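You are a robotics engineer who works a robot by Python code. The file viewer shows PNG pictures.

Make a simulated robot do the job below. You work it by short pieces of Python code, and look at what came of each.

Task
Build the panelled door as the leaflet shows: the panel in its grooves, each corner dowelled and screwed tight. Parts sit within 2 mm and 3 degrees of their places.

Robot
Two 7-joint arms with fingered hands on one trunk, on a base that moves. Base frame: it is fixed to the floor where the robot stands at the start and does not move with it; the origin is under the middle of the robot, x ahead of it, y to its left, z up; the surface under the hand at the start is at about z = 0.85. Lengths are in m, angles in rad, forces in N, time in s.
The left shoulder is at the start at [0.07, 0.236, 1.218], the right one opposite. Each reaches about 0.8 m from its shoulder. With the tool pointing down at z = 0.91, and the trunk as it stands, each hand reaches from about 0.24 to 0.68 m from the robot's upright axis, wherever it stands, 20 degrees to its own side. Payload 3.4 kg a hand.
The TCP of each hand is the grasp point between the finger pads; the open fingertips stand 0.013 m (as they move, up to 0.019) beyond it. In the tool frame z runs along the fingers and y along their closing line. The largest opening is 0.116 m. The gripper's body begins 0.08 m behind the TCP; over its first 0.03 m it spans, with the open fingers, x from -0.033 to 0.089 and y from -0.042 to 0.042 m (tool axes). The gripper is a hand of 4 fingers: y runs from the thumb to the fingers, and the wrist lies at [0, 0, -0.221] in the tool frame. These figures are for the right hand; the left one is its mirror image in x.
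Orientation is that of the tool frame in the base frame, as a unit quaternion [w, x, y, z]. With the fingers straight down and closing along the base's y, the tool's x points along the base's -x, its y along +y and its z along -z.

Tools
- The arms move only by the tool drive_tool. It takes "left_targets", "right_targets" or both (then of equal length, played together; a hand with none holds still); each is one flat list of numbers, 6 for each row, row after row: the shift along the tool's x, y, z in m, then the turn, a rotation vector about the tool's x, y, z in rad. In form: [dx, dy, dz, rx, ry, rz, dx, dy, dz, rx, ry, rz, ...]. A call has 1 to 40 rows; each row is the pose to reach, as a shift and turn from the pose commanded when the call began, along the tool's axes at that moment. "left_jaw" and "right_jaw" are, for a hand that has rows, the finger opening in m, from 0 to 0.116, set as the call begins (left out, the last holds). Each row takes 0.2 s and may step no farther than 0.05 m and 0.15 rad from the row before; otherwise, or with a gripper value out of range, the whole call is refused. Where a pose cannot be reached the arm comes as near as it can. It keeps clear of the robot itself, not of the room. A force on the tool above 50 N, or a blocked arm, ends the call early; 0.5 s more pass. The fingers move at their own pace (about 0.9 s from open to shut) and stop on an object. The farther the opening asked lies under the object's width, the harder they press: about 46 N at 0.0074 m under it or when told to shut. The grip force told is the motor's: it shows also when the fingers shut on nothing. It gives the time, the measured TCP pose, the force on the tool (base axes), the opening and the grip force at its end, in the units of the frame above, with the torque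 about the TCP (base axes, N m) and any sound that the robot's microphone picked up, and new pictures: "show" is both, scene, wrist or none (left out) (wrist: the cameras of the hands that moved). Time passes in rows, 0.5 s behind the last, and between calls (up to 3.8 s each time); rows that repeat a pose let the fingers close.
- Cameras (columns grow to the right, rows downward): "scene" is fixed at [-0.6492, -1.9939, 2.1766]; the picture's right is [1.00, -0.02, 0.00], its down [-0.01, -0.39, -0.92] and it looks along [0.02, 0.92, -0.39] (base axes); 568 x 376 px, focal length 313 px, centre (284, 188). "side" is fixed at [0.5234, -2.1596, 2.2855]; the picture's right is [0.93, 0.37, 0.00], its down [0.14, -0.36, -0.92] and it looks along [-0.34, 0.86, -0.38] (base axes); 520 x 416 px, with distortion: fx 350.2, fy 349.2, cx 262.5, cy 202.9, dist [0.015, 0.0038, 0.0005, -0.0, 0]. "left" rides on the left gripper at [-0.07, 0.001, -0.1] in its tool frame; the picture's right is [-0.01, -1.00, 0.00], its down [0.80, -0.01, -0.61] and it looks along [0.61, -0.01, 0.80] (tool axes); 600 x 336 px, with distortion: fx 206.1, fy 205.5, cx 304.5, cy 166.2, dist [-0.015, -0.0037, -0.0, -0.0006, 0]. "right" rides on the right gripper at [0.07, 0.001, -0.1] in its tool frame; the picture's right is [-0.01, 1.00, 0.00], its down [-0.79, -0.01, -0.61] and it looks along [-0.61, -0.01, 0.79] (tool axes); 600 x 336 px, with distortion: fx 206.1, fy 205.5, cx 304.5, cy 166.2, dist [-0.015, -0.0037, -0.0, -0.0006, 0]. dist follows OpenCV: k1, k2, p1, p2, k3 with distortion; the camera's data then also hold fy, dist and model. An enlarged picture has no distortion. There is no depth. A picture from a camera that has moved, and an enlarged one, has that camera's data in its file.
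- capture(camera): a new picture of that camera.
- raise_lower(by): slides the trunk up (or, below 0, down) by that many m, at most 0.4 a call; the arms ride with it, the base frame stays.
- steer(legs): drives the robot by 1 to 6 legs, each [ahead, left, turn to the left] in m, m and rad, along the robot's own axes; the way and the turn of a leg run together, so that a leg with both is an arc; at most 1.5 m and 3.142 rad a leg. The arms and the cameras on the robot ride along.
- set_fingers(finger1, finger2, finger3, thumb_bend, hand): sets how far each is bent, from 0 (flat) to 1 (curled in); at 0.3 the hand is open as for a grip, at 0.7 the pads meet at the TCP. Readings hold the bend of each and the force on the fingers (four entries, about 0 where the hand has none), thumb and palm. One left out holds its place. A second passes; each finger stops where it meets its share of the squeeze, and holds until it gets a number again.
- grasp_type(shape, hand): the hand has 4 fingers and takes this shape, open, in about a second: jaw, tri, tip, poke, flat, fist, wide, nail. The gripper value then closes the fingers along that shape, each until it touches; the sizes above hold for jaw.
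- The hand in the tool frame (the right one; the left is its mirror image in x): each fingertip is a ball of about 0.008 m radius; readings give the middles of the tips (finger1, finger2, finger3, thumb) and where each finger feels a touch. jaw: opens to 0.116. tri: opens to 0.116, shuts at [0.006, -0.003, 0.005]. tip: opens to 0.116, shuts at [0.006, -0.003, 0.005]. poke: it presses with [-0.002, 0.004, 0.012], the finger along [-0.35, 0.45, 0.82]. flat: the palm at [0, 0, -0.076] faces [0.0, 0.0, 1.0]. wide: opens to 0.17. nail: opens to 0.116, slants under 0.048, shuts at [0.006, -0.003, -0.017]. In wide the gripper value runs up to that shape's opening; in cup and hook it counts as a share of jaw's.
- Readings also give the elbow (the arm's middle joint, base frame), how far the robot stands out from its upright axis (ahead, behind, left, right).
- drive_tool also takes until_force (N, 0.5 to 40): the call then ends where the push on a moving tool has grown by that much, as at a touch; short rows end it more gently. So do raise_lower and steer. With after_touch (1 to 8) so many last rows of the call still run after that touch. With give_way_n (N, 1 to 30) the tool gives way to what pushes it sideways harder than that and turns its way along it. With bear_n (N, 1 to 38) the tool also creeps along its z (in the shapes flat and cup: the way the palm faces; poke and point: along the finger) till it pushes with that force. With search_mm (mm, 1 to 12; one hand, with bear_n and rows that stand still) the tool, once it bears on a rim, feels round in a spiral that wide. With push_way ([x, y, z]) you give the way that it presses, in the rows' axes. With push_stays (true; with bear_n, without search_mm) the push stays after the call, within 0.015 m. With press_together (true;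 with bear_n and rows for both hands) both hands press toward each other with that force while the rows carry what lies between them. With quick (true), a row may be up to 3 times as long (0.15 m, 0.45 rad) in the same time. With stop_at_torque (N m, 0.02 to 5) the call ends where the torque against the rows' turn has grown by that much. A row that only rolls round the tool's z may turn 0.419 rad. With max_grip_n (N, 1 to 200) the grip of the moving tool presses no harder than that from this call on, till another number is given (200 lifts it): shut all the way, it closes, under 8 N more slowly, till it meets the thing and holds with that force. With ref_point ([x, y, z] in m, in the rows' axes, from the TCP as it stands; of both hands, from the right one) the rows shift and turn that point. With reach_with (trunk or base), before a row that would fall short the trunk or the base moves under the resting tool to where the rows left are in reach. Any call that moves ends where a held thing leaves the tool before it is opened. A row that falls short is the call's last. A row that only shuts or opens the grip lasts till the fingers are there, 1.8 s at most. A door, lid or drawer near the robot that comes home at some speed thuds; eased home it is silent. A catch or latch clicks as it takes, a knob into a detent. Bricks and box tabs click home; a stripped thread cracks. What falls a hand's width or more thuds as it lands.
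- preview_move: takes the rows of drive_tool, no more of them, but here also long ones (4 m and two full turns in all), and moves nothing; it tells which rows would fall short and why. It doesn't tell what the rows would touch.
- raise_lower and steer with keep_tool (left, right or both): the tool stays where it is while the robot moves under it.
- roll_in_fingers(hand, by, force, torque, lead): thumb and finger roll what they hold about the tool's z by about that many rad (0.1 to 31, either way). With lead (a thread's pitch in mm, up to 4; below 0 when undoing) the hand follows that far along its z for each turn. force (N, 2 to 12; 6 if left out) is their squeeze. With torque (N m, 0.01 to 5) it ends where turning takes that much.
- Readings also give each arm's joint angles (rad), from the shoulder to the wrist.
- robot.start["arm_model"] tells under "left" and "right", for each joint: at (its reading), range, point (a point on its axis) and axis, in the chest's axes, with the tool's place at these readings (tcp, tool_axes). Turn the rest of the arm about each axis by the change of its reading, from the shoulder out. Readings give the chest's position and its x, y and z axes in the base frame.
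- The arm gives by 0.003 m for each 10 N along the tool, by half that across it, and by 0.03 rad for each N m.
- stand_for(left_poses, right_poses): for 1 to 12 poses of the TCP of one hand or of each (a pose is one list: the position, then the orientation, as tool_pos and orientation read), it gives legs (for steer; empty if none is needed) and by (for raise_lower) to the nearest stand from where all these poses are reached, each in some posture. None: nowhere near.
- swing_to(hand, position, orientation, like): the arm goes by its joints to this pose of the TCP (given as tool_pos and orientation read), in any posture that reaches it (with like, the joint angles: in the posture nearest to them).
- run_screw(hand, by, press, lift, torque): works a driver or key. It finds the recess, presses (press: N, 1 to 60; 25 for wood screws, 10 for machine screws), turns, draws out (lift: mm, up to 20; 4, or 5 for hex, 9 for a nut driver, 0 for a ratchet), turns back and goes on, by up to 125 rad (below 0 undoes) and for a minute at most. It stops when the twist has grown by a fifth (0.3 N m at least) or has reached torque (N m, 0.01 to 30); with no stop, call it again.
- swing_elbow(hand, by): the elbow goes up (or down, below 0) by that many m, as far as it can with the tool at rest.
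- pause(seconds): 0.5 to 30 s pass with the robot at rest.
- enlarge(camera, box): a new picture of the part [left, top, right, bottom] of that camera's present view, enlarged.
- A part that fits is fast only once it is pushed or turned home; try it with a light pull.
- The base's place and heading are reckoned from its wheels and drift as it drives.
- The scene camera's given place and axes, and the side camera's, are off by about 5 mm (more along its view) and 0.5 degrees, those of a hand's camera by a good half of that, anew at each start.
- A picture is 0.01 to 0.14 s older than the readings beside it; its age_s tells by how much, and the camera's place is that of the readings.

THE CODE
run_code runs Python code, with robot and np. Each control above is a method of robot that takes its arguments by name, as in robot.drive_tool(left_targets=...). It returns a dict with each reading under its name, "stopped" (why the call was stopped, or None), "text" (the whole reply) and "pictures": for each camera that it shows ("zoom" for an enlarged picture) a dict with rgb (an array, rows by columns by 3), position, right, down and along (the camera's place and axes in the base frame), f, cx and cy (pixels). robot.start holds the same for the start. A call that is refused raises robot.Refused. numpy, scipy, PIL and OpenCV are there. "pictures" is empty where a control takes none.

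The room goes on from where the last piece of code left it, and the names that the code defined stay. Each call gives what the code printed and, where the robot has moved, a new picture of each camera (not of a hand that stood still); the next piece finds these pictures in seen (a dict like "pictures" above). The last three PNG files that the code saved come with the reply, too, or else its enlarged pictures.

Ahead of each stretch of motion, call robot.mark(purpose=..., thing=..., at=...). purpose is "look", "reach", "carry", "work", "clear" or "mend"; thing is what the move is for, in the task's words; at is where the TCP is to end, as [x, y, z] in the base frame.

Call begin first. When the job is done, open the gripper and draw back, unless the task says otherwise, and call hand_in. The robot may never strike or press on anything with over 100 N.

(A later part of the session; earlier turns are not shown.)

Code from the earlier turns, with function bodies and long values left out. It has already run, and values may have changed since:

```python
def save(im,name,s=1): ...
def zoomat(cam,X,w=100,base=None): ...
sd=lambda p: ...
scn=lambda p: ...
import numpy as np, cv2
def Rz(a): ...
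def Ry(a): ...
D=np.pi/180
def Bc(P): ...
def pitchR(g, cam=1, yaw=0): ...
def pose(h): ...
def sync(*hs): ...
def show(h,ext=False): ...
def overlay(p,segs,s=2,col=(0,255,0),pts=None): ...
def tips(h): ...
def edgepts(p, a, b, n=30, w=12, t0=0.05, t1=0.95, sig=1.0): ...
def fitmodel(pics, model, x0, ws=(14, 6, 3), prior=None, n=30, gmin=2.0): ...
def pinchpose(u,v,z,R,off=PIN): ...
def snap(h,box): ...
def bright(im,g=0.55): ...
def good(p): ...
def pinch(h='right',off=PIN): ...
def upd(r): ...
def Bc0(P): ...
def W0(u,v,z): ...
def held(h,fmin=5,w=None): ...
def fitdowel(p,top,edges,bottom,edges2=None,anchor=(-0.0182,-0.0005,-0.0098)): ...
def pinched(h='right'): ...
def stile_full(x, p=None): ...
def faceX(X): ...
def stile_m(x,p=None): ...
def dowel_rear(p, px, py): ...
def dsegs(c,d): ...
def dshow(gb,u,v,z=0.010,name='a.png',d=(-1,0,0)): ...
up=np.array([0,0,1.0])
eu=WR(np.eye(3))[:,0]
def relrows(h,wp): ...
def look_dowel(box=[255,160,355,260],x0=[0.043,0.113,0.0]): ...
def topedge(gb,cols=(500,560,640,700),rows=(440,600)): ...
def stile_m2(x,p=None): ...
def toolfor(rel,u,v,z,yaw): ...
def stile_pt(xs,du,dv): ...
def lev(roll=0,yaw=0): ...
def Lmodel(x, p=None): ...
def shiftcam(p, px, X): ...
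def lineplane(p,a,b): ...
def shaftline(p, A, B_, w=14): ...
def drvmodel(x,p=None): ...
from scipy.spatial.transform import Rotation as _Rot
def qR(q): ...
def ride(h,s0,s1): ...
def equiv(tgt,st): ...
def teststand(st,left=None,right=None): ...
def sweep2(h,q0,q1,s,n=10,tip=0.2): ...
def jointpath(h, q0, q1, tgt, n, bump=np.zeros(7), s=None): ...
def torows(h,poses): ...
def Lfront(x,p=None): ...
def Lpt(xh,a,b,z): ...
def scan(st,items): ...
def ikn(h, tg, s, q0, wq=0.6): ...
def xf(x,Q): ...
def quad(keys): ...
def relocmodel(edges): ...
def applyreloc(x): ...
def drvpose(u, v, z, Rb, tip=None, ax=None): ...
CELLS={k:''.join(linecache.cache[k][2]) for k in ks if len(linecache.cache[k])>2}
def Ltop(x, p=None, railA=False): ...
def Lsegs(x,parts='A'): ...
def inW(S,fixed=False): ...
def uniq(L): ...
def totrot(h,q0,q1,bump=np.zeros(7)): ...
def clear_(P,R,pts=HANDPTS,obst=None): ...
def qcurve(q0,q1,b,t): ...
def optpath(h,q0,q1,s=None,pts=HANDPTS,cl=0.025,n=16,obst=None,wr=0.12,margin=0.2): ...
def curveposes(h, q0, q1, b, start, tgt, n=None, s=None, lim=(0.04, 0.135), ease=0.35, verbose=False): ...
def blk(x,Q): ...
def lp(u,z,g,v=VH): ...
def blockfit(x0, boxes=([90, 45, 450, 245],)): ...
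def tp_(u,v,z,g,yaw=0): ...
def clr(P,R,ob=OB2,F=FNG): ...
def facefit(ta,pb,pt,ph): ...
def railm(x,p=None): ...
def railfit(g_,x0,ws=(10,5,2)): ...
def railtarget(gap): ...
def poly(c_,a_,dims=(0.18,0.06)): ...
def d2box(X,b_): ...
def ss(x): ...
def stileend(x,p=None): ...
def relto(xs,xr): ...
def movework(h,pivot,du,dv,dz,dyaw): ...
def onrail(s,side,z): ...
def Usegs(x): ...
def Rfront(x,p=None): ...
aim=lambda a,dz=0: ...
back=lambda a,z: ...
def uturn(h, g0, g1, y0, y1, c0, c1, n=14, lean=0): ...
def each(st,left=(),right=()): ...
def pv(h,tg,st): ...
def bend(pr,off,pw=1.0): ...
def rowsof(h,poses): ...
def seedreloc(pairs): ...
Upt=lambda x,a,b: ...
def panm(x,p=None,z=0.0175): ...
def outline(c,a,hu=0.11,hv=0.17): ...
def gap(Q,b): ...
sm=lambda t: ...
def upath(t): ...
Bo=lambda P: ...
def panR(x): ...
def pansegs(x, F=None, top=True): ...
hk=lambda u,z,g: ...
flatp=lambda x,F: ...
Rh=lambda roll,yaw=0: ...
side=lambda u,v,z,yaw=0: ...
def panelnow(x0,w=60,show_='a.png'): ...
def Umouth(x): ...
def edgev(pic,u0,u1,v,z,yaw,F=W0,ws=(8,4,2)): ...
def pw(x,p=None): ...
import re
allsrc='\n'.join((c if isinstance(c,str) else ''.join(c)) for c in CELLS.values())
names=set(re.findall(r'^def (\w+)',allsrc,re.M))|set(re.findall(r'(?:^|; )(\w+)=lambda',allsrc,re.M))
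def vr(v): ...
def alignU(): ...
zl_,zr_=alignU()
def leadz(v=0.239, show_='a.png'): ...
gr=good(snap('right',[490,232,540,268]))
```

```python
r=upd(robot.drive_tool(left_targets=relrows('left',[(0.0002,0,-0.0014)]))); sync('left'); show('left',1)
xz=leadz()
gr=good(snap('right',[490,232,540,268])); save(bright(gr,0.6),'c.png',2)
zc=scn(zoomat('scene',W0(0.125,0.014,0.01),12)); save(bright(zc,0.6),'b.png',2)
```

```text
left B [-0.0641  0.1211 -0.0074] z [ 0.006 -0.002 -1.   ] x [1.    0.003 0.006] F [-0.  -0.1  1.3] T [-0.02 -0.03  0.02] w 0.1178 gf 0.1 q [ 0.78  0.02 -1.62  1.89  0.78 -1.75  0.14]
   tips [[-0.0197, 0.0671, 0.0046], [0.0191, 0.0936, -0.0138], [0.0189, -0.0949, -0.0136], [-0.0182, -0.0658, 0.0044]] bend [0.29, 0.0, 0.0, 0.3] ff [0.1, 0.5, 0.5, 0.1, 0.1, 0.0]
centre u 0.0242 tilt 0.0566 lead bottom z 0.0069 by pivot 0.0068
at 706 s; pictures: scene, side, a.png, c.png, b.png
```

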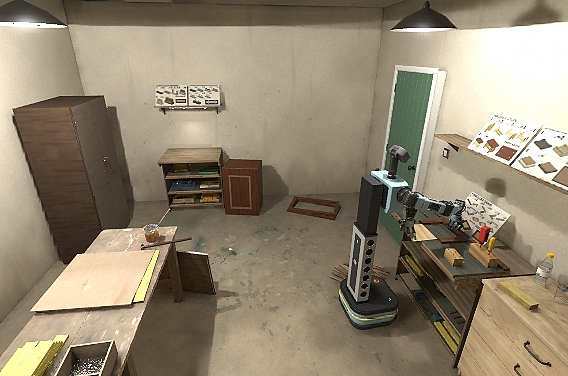

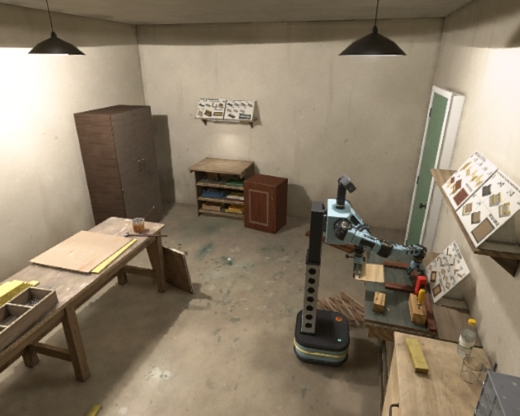

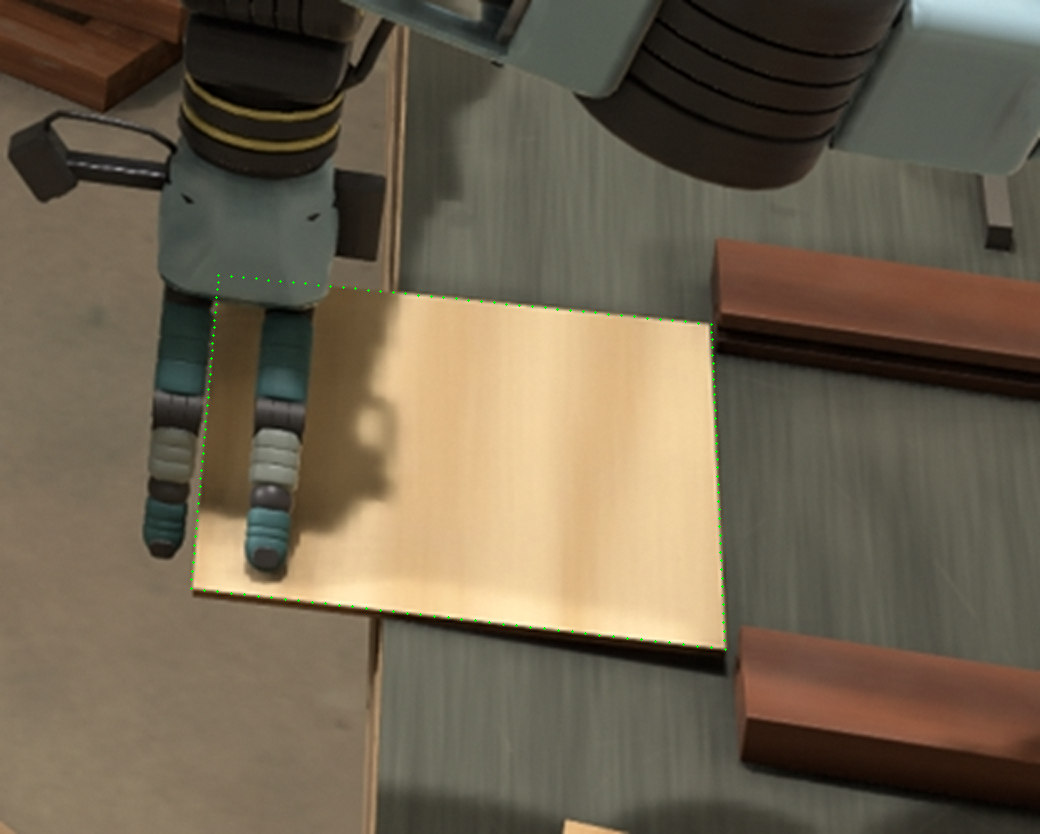

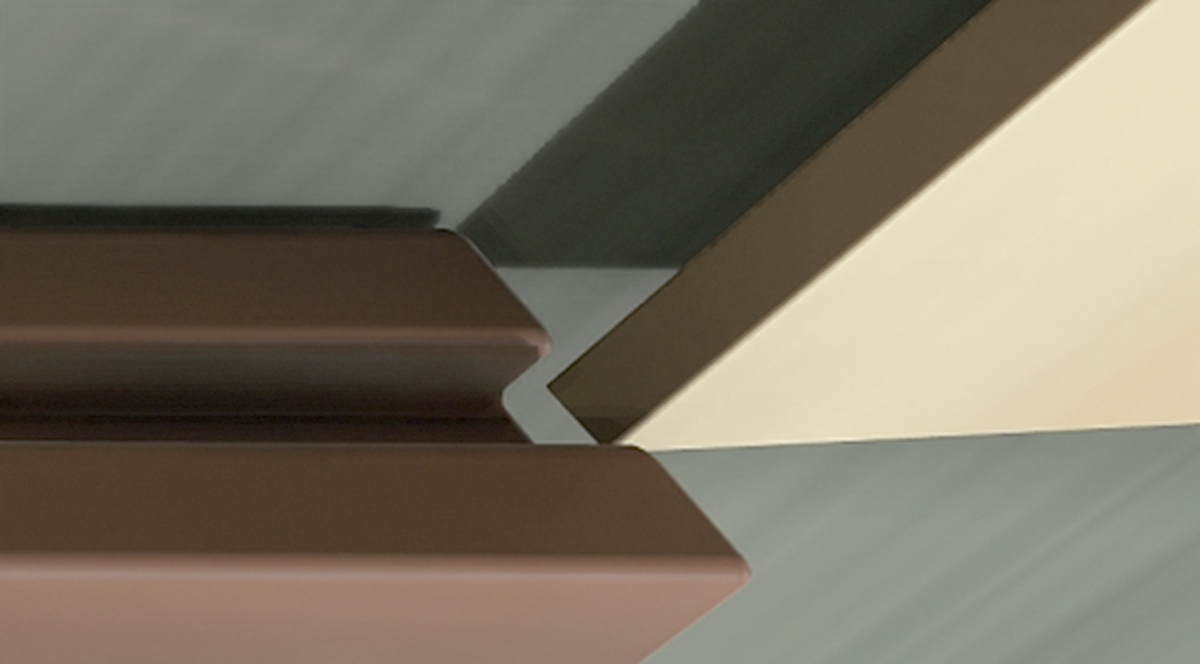

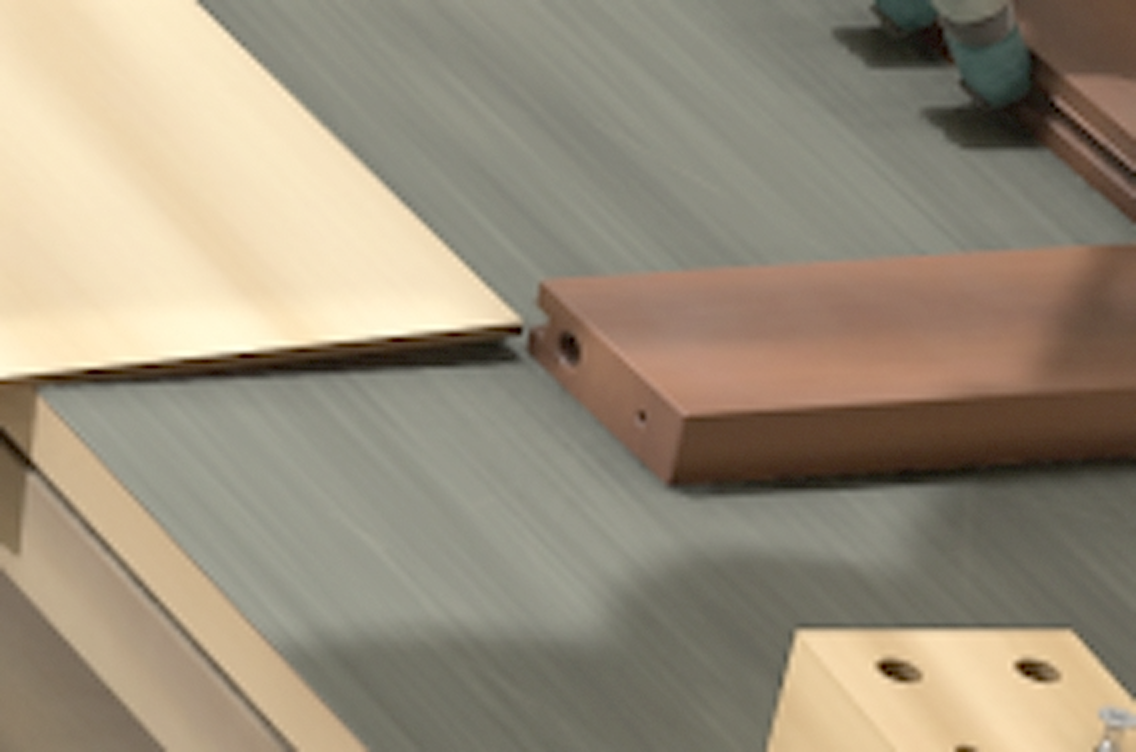

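```python
r=upd(robot.drive_tool(left_targets=relrows('left',[(0.0002,0,-0.00065)]))); sync('left'); show('left',1)
xz=leadz()
gr=good(snap('right',[490,232,540,268])); save(bright(gr,0.6),'c.png',2)
```

```text
left B [-0.0641  0.1212 -0.0076] z [ 0.006 -0.002 -1.   ] x [1.    0.003 0.006] F [0.7 0.2 1.2] T [-0.03 -0.04  0.02] w 0.1178 gf 0.1 q [ 0.78  0.02 -1.62  1.89  0.78 -1.75  0.14]
   tips [[-0.0197, 0.0671, 0.0046], [0.0191, 0.0936, -0.0138], [0.0189, -0.0949, -0.0136], [-0.0182, -0.0658, 0.0044]] bend [0.29, 0.0, 0.0, 0.3] ff [0.0, 0.4, 0.5, 0.0, 0.1, 0.1]
centre u 0.0242 tilt 0.063 lead bottom z 0.0077 by pivot 0.0075
at 706 s; pictures: scene, side, a.png, c.png
```

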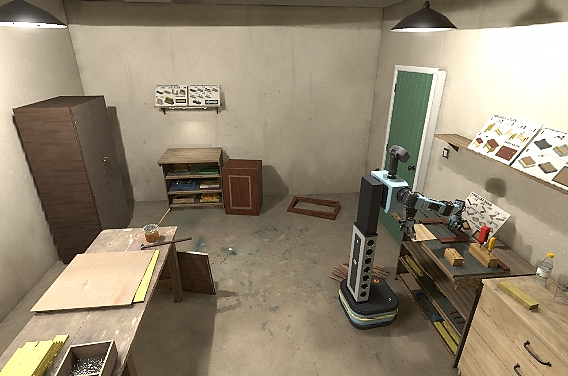

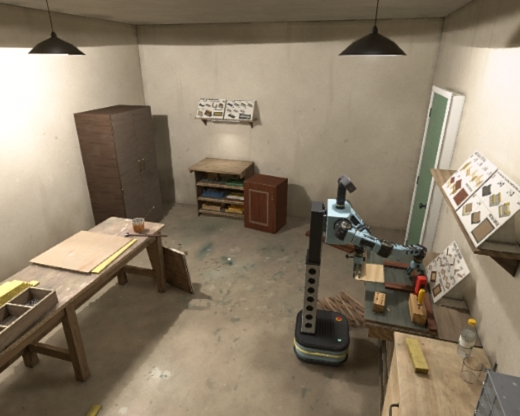

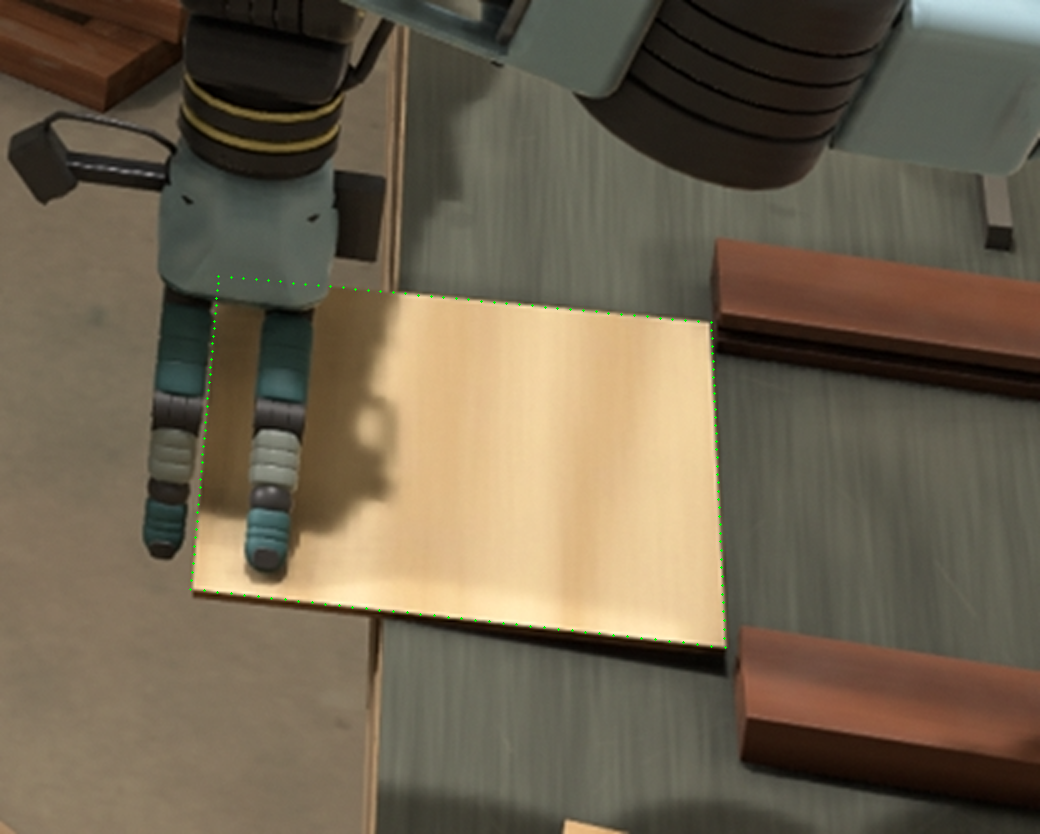

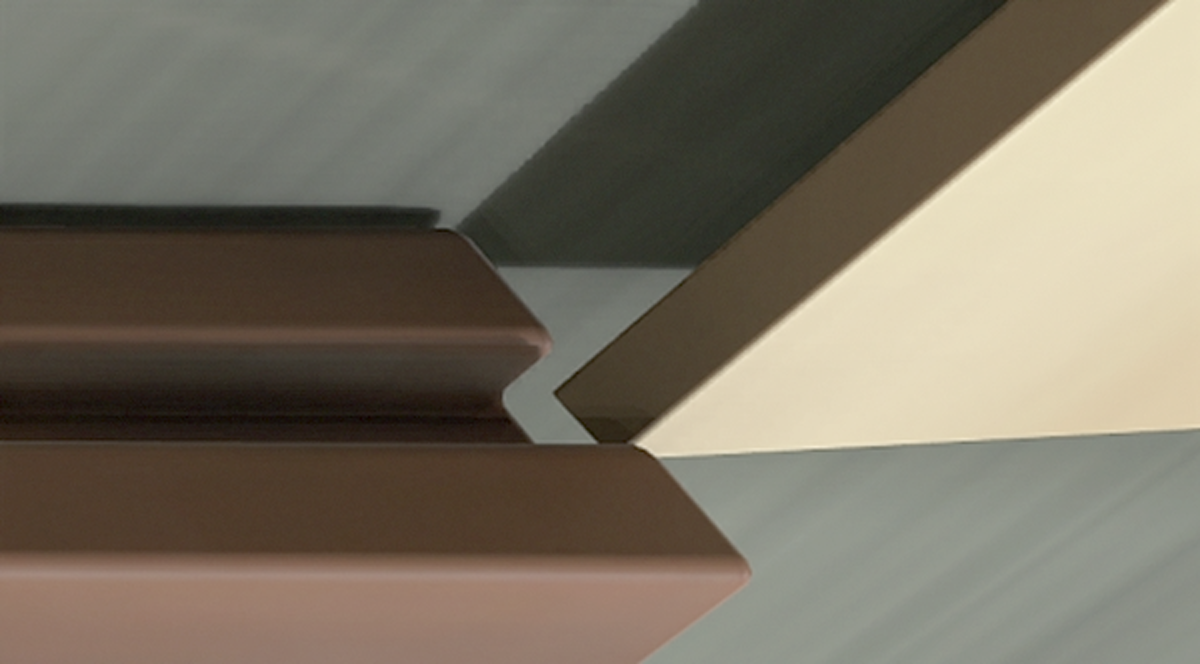

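```python
sync()
robot.mark(purpose='work',thing='slide the panel into the grooves',at=list(pose('right')[0]-0.015*eu))
n=6
r=upd(robot.drive_tool(left_targets=relrows('left',[(0.0001,0,-0.0004)]*n),right_targets=relrows('right',[(-0.0025*(i+1),0,0) for i in range(n)]),until_force=4)); sync(); show('left',1); show('right'); print(r['stopped'])
xz=leadz()
gr=good(snap('right',[490,232,540,268])); save(bright(gr,0.6),'c.png',2)
zc=scn(zoomat('scene',W0(0.125,0.014,0.01),12)); save(bright(zc,0.6),'b.png',2)
```

```text
left B [-0.0641  0.1207 -0.0065] z [ 0.006 -0.    -1.   ] x [1.    0.003 0.006] F [-0.3  0.1  0.5] T [0.02 0.02 0.  ] w 0.1178 gf 0.4 q [ 0.78  0.02 -1.62  1.89  0.78 -1.75  0.14]
   tips [[-0.0197, 0.0671, 0.0046], [0.0191, 0.0936, -0.0138], [0.0189, -0.0949, -0.0136], [-0.0182, -0.0658, 0.0044]] bend [0.29, 0.0, 0.0, 0.3] ff [0.0, 0.2, 0.3, 0.0, 0.1, 0.0]
right B [0.3092 0.1196 0.0137] z [ 0.02  -0.007 -1.   ] x [ 0.007 -1.     0.007] F [-1.2  1.1  0. ] T [ 0.02 -0.26 -0.01] w 0.0353 gf 18.0 q [ 1.28  0.32 -1.54  1.    1.35 -1.36 -2.34]
stopped in row 6 (left hand): the held thing left the tool; the commanded pose is now the measured one
centre u 0.0243 tilt 0.0716 lead bottom z 0.0087 by pivot 0.0085
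at 708 s; pictures: scene, right, side, a.png, c.png, b.png
```

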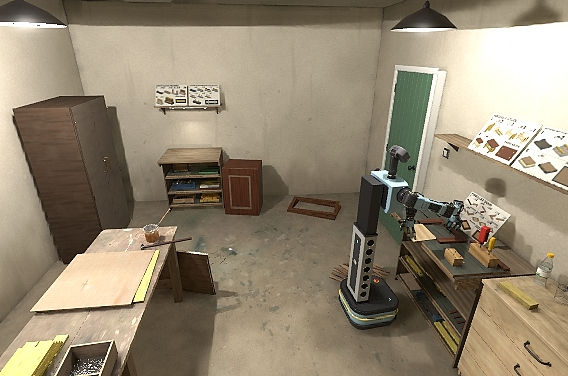

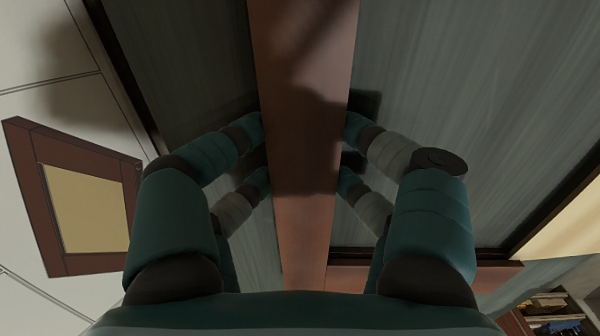

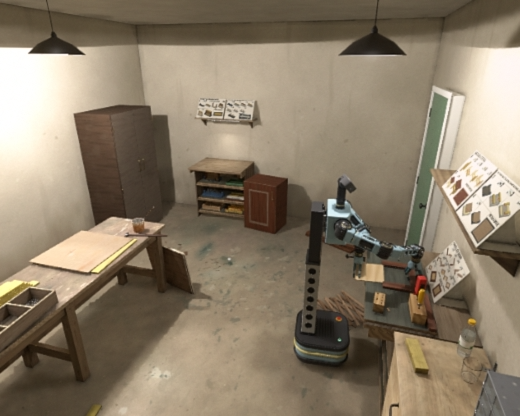

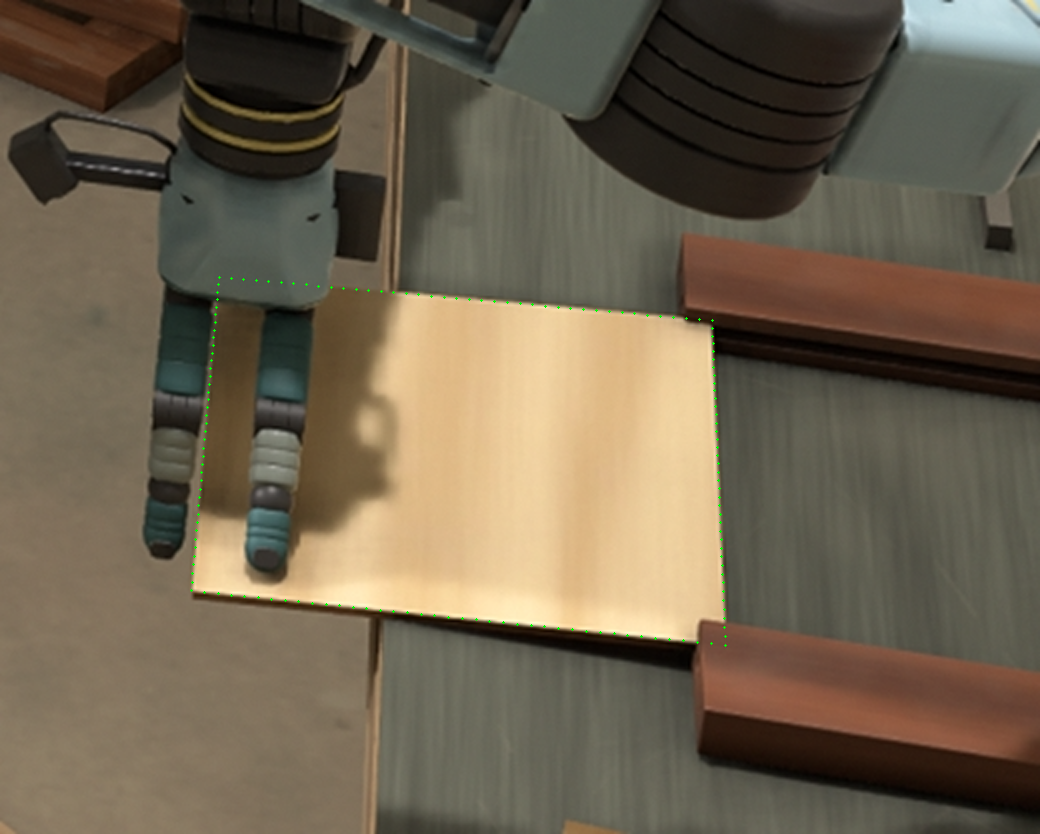

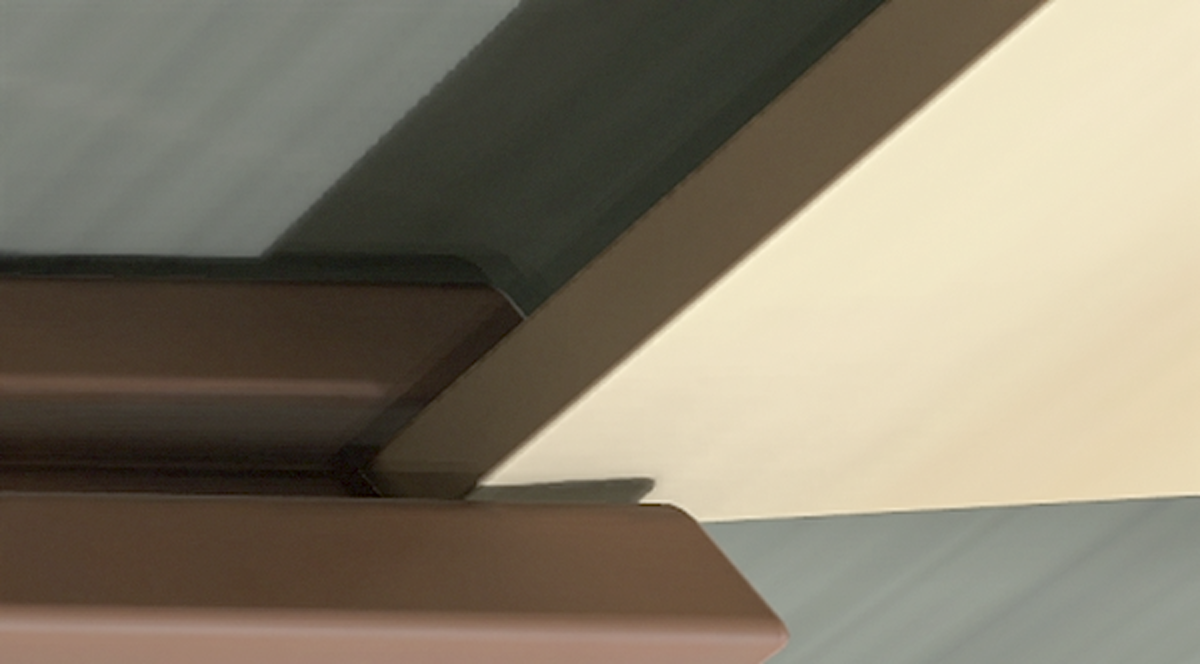

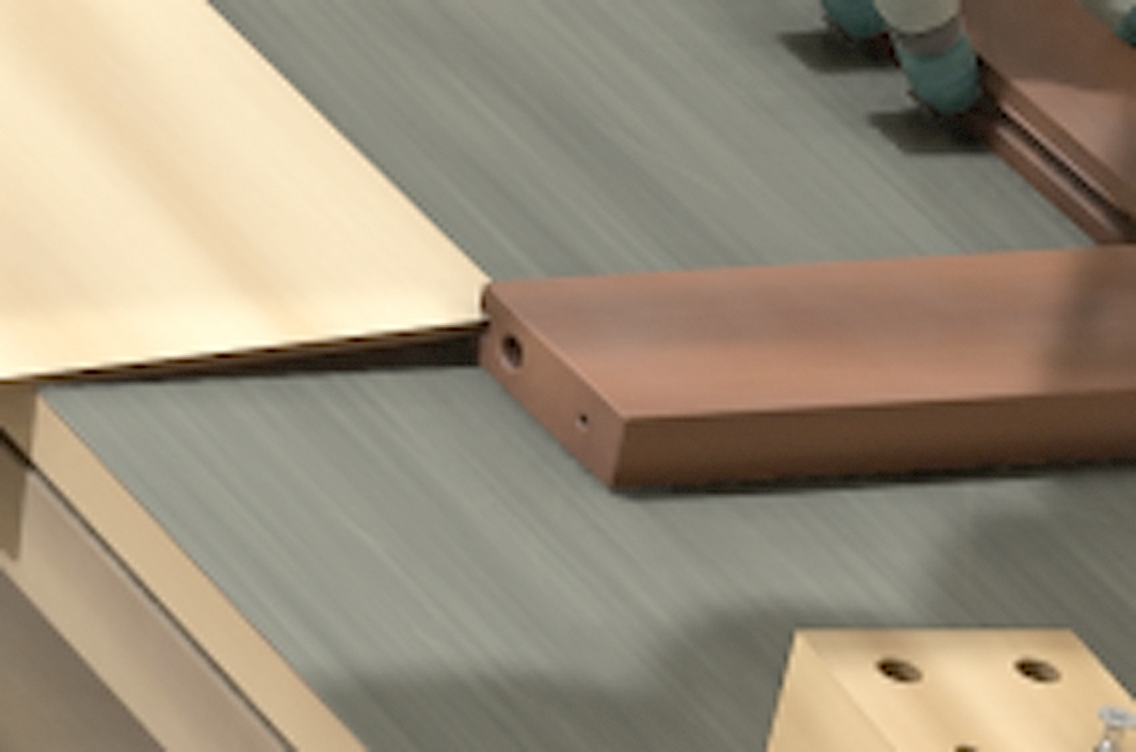

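```python
sync(); n=11
xs=np.linspace(0,0.034,n+1)[1:]
lz=np.interp(xs,[0,0.004,0.014,0.024,0.034],[0,0.003,0.005,0.009,0.012]); lu=np.interp(xs,[0,0.008,0.034],[0,0.0035,0.005])
r=upd(robot.drive_tool(left_targets=relrows('left',[(a,0,b) for a,b in zip(lu,lz)]),right_targets=relrows('right',[(-a,0,0,0,0.0,0) for a in xs]),until_force=9)); sync(); show('left',1); show('right',1); print(r['stopped'])
zs=sd(zoomat('side',W0(0.06,0.10,0.01),60)); save(zs,'a.png',2)
zc=scn(zoomat('scene',W0(0.06,0.08,0.01),60)); save(zc,'b.png',2)
```

```text
left B [-0.0631  0.1209 -0.0023] z [ 0.004 -0.002 -1.   ] x [1.    0.005 0.004] F [-3.2  0.2 -0.4] T [0.08 0.01 0.18] w 0.1161 gf 1.7 q [ 0.78  0.02 -1.61  1.9   0.79 -1.76  0.14]
   tips [[-0.0199, 0.0652, 0.0053], [0.0191, 0.0936, -0.0138], [0.0189, -0.0949, -0.0136], [-0.0172, -0.0656, 0.0048]] bend [0.3, 0.0, 0.0, 0.3] ff [0.6, 0.0, 0.0, 0.0, 3.3, 0.0]
right B [0.2982 0.1202 0.0122] z [ 0.027 -0.005 -1.   ] x [ 0.005 -1.     0.006] F [ 1.5 -0.3  0.1] T [-0.01 -0.31 -0.03] w 0.0361 gf 18.2 q [ 1.27  0.36 -1.54  1.09  1.32 -1.36 -2.28]
   tips [[0.0188, 0.0231, 0.0042], [-0.0195, 0.0226, 0.0041], [-0.0198, -0.0253, 0.0043], [0.0185, -0.0254, 0.0041]] bend [0.6, 0.6, 0.59, 0.57] ff [16.1, 16.5, 16.5, 0.0, 15.7, 0.0]
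stopped in row 7 (right hand): the force on the tool changed by as much as was asked; the commanded pose now lies on the row's line, as far along as the tool got
at 710 s; pictures: scene, right, left, side, a.png, b.png
```

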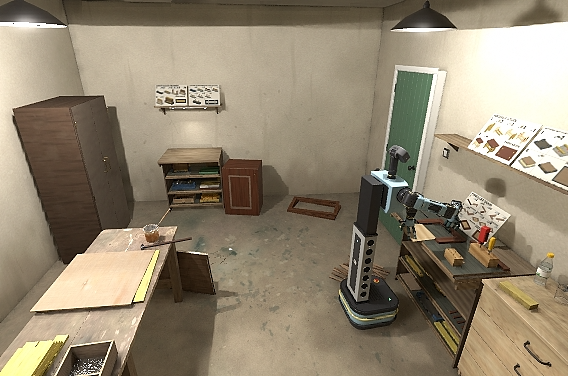

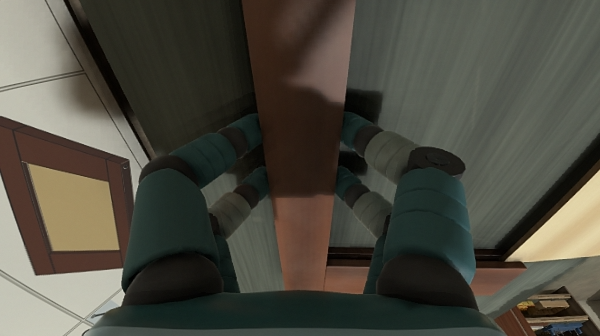

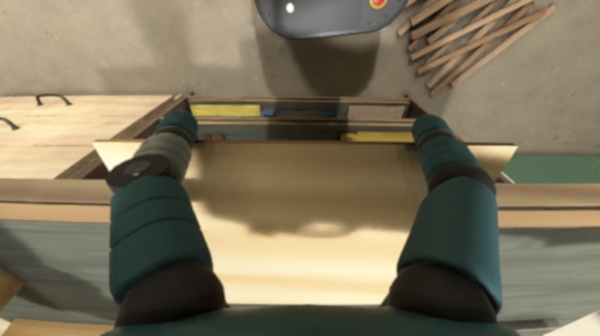

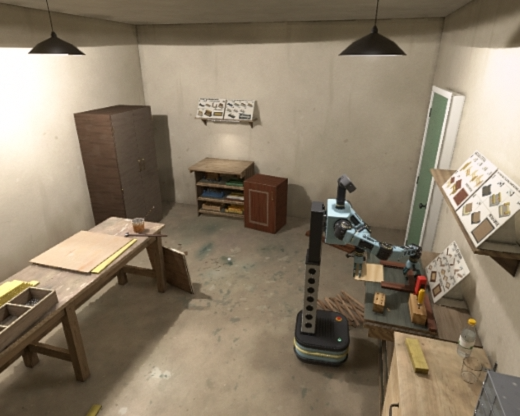

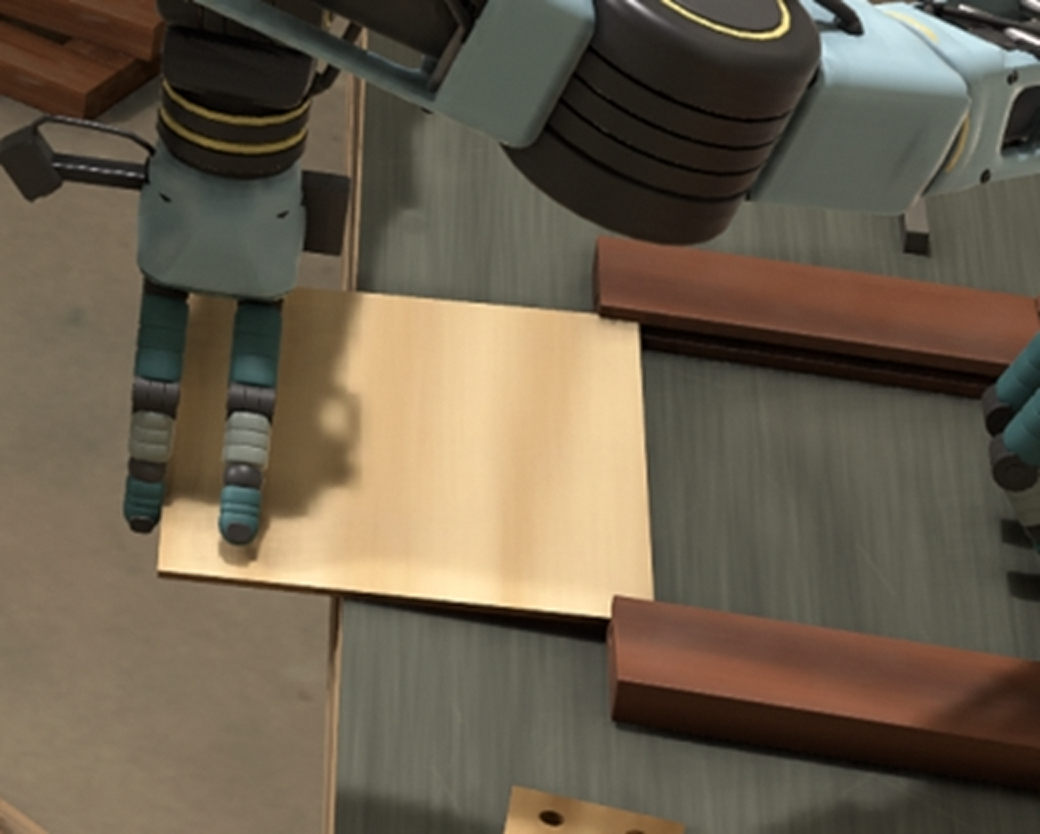

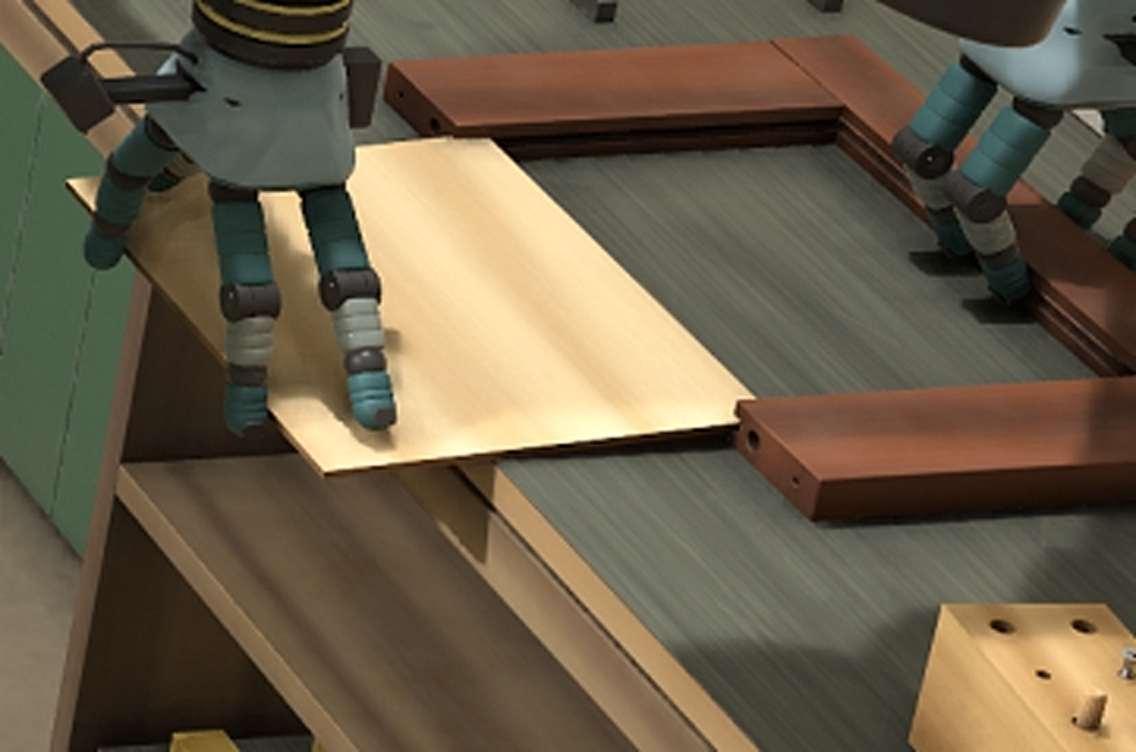

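```python
import io,contextlib
def quiet(f,*a,**k):
    with contextlib.redirect_stdout(io.StringIO()): return f(*a,**k)
def pan6(x,F,vis=None):
    # centre u,v,z, yaw, tilt (lead up); only the parts of the top edges that are not in the grooves
    R_=Rz(x[3])@Ry(-x[4]); f=lambda a,b: F(*(np.array(x[:3])+R_@np.array([a,b,0.002]))); a1=0.095-(vis if vis is not None else 0.025)
    return [(f(-0.095,-0.115),f(a1,-0.115)),(f(-0.03,0.115),f(a1,0.115)),(f(0.095,-0.10),f(0.095,0.10)),(f(-0.095,-0.115),f(-0.095,-0.075)),(f(-0.095,0.07),f(-0.095,0.115))]
zs=sd(zoomat('side',W0(0.04,0.10,0.01),56)); zc=scn(zoomat('scene',W0(0.04,0.09,0.01),60))
x6=fitmodel([zs],lambda x,p=None: pan6([x[0],0.1239,x[1],x[2],x[3]],W0),np.array([0.019,0.0035,0.0,0.07]),ws=(6,3,2)); print('rear mid z',x6[1]-0.095*x6[3],'lead mid z',x6[1]+0.095*x6[3],'bottom at board edge',x6[1]-0.002-x6[0]*x6[3])
save(overlay(zs,pan6([x6[0],0.1239,x6[1],x6[2],x6[3]],W0),2),'a.png')
zs2=sd(zoomat('side',W0(0.17,0.12,0.01),60)); xm=fitmodel([zs2],lambda x,p=None: inW(Umouth(x),True),np.array([0.097,0.123,0.005]),ws=(6,3,2))
gr=good(snap('right',[485,232,540,272])); save(bright(gr,0.6),'c.png',2)
zc=scn(zoomat('scene',W0(0.10,0.014,0.01),12)); save(bright(zc,0.6),'b.png',2)
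```

```text
fit [0.0208 0.0043 0.0088 0.0692] n 106 inl 101 med 0.14
rear mid z -0.002310288230985914 lead mid z 0.010829235861725642 bottom at board edge 0.0008230750104942547
fit [0.099  0.123  0.0077] n 152 inl 148 med 0.27
at 710 s; pictures: a.png, c.png, b.png
```

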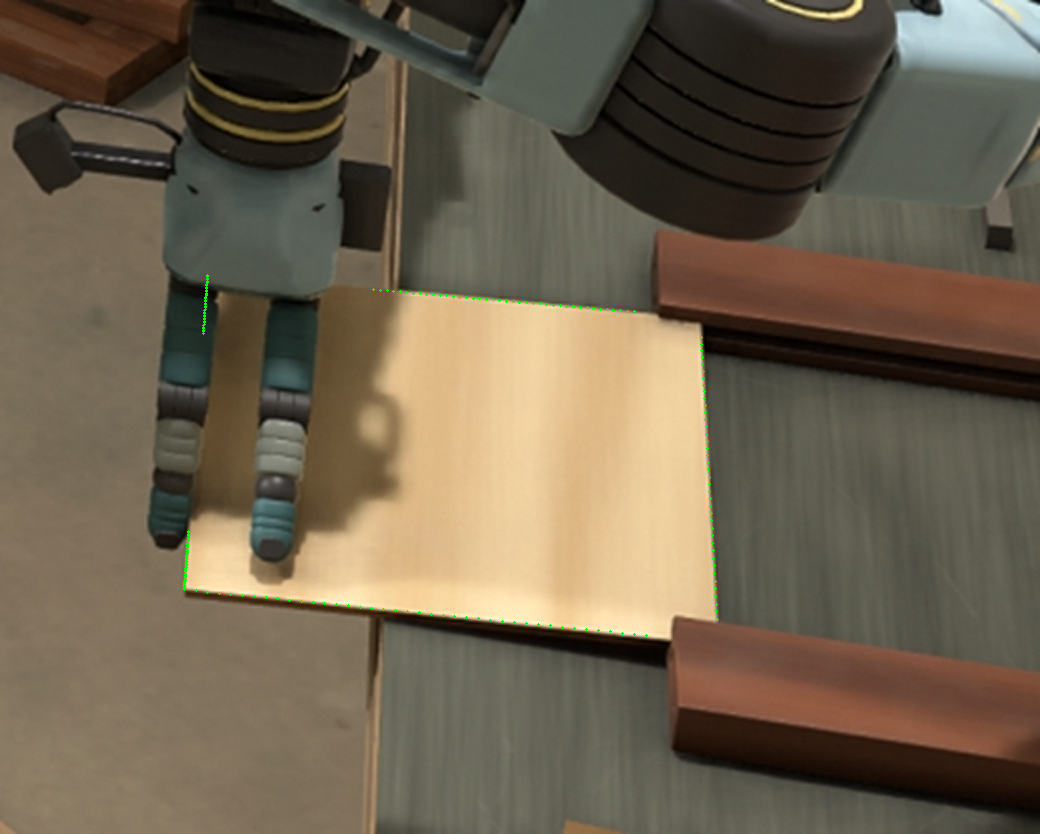

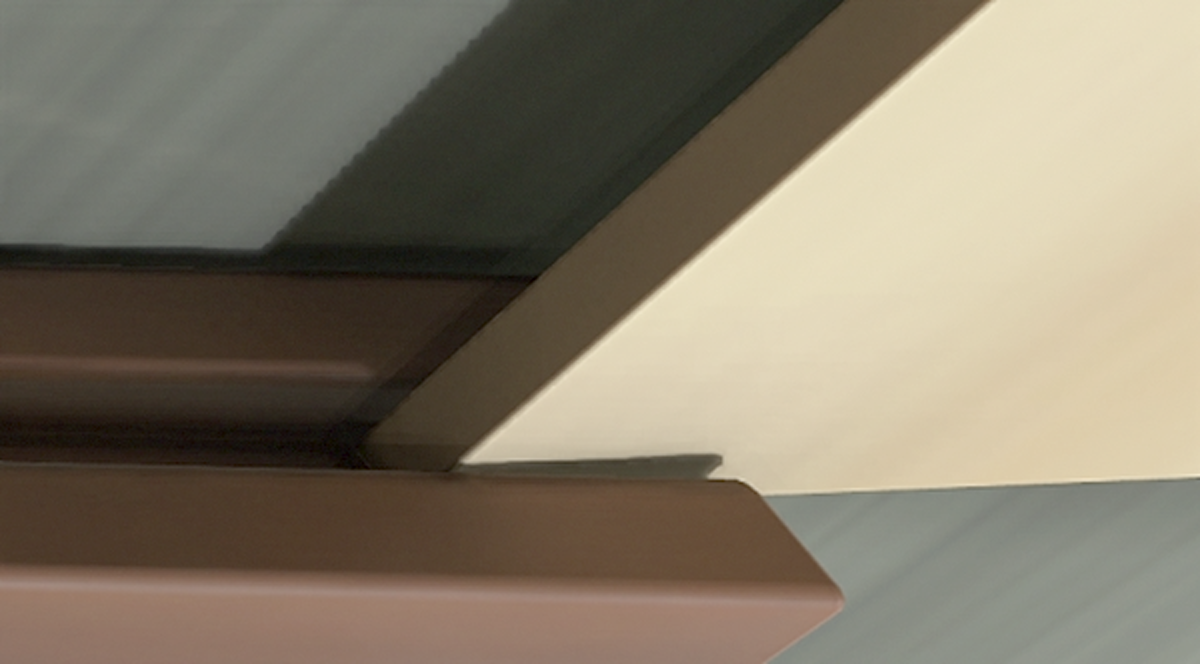

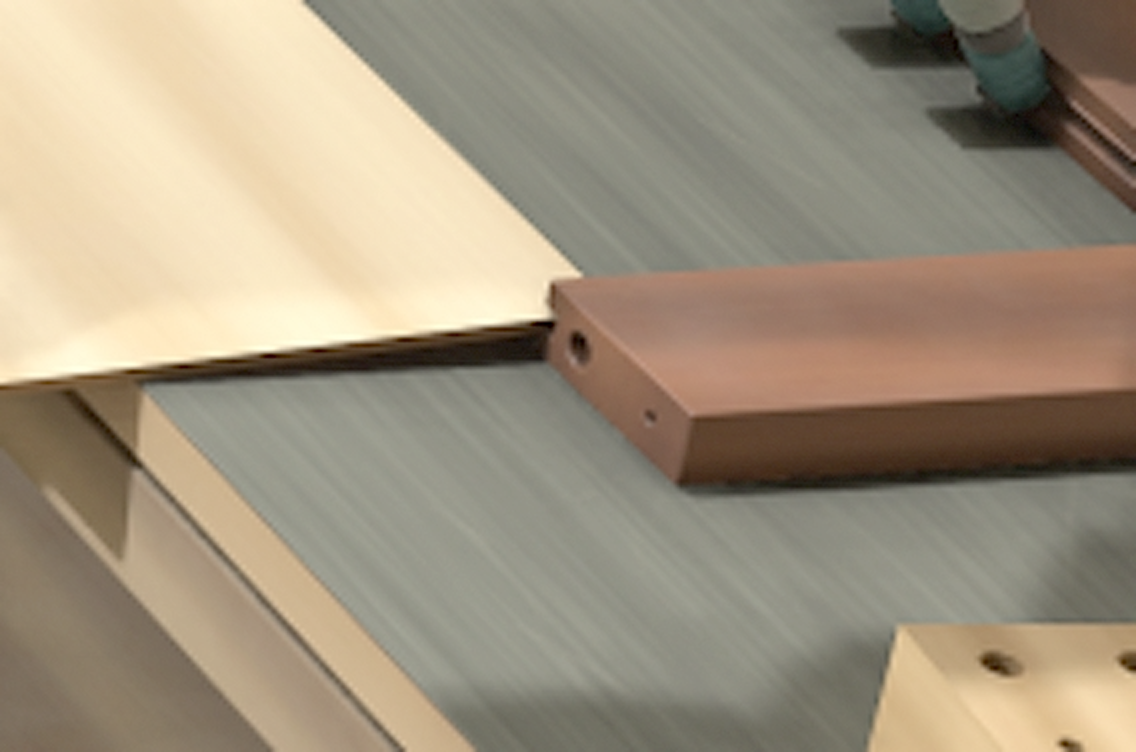

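```python
sync(); PB=np.array([-0.011,0,0.001]); b0=pinch('left',PB); print(b0)
def pushpose(du,dz,g,yaw=0.004,dv=0): return pinchpose(b0[0]+du,b0[1]+dv,b0[2]+dz,pitchR(g*D,1,yaw),PB)
n=8; poses=[pushpose(0.007*(i+1)/n,0.011*(i+1)/n,0.25+9*(i+1)/n,0.005) for i in range(n)]
rows=torows('left',poses); r=robot.preview_move(left_targets=rows); print(r['text'][:200])
if r['text'].startswith('every row is in reach'):
    r=upd(robot.drive_tool(left_targets=rows,until_force=8)); sync(); show('left',1); show('right'); print(r['stopped'],pinch('left',PB))
def panstate(x0,vis=0.03):
    zs=sd(zoomat('side',W0(x0[0]+0.02,0.10,0.01),56)); best=None
    for t in (0.0,0.025,0.05,0.07):
        m=lambda x,p=None: pan6([x[0],0.1239,x[1],x[2],x[3]],W0,vis)
        x=quiet(fitmodel,[zs],m,np.array([x0[0],0.010-0.085*t,0.005,t]),ws=(10,5,3,2)); sc=sum(len([o for o in edgepts(zs,a,b,n=30,w=1.5) if o[3]>3]) for a,b in m(x))
        if best is None or sc>best[0]: best=(sc,x)
    x=best[1]; print('panel',x.round(4),'rear mid z',(x[1]-0.095*x[3]).round(4),'lead mid z',(x[1]+0.095*x[3]).round(4)); save(overlay(zs,m(x),2),'a.png'); return x
x6=panstate([0.026])
```

```text
[-0.0741  0.1208 -0.0033]
left max step 0.002 0.02
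every row is in reach
left fingertips at the last pose, as now bent (base frame): [[0.363, 0.045, 0.874], [0.4, 0.02, 0.899], [0.381, 0.208, 0.899], [0.352, 0.176, 0.874]]
left B [-0.0564  0.1203  0.0069] z [ 0.094 -0.    -0.996] x [0.996 0.005 0.094] F [1.1 0.3 0.6] T [0.01 0.02 0.02] w 0.1158 gf 0.4 q [ 0.8   0.01 -1.64  1.94  0.72 -1.78  0.18]
   tips [[-0.0185, 0.0663, 0.0042], [0.0191, 0.0936, -0.0138], [0.0189, -0.0949, -0.0136], [-0.0157, -0.0651, 0.0051]] bend [0.3, 0.0, 0.0, 0.3] ff [0.1, 0.0, 0.0, 0.0, 0.2, 0.1]
right B [0.2986 0.1201 0.0121] z [ 0.028 -0.01  -1.   ] x [ 0.002 -1.     0.01 ] F [ 1.2  1.  -0.5] T [ 0.02 -0.26 -0.03] w 0.0361 gf 18.8 q [ 1.27  0.36 -1.54  1.09  1.32 -1.36 -2.28]
stopped in row 7 (left hand): the held thing left the tool; the commanded pose is now the measured one [-0.0673  0.1203  0.0049]
panel [0.0287 0.0065 0.0117 0.0394] rear mid z 0.0028 lead mid z 0.0102
at 712 s; pictures: scene, left, side, a.png
```

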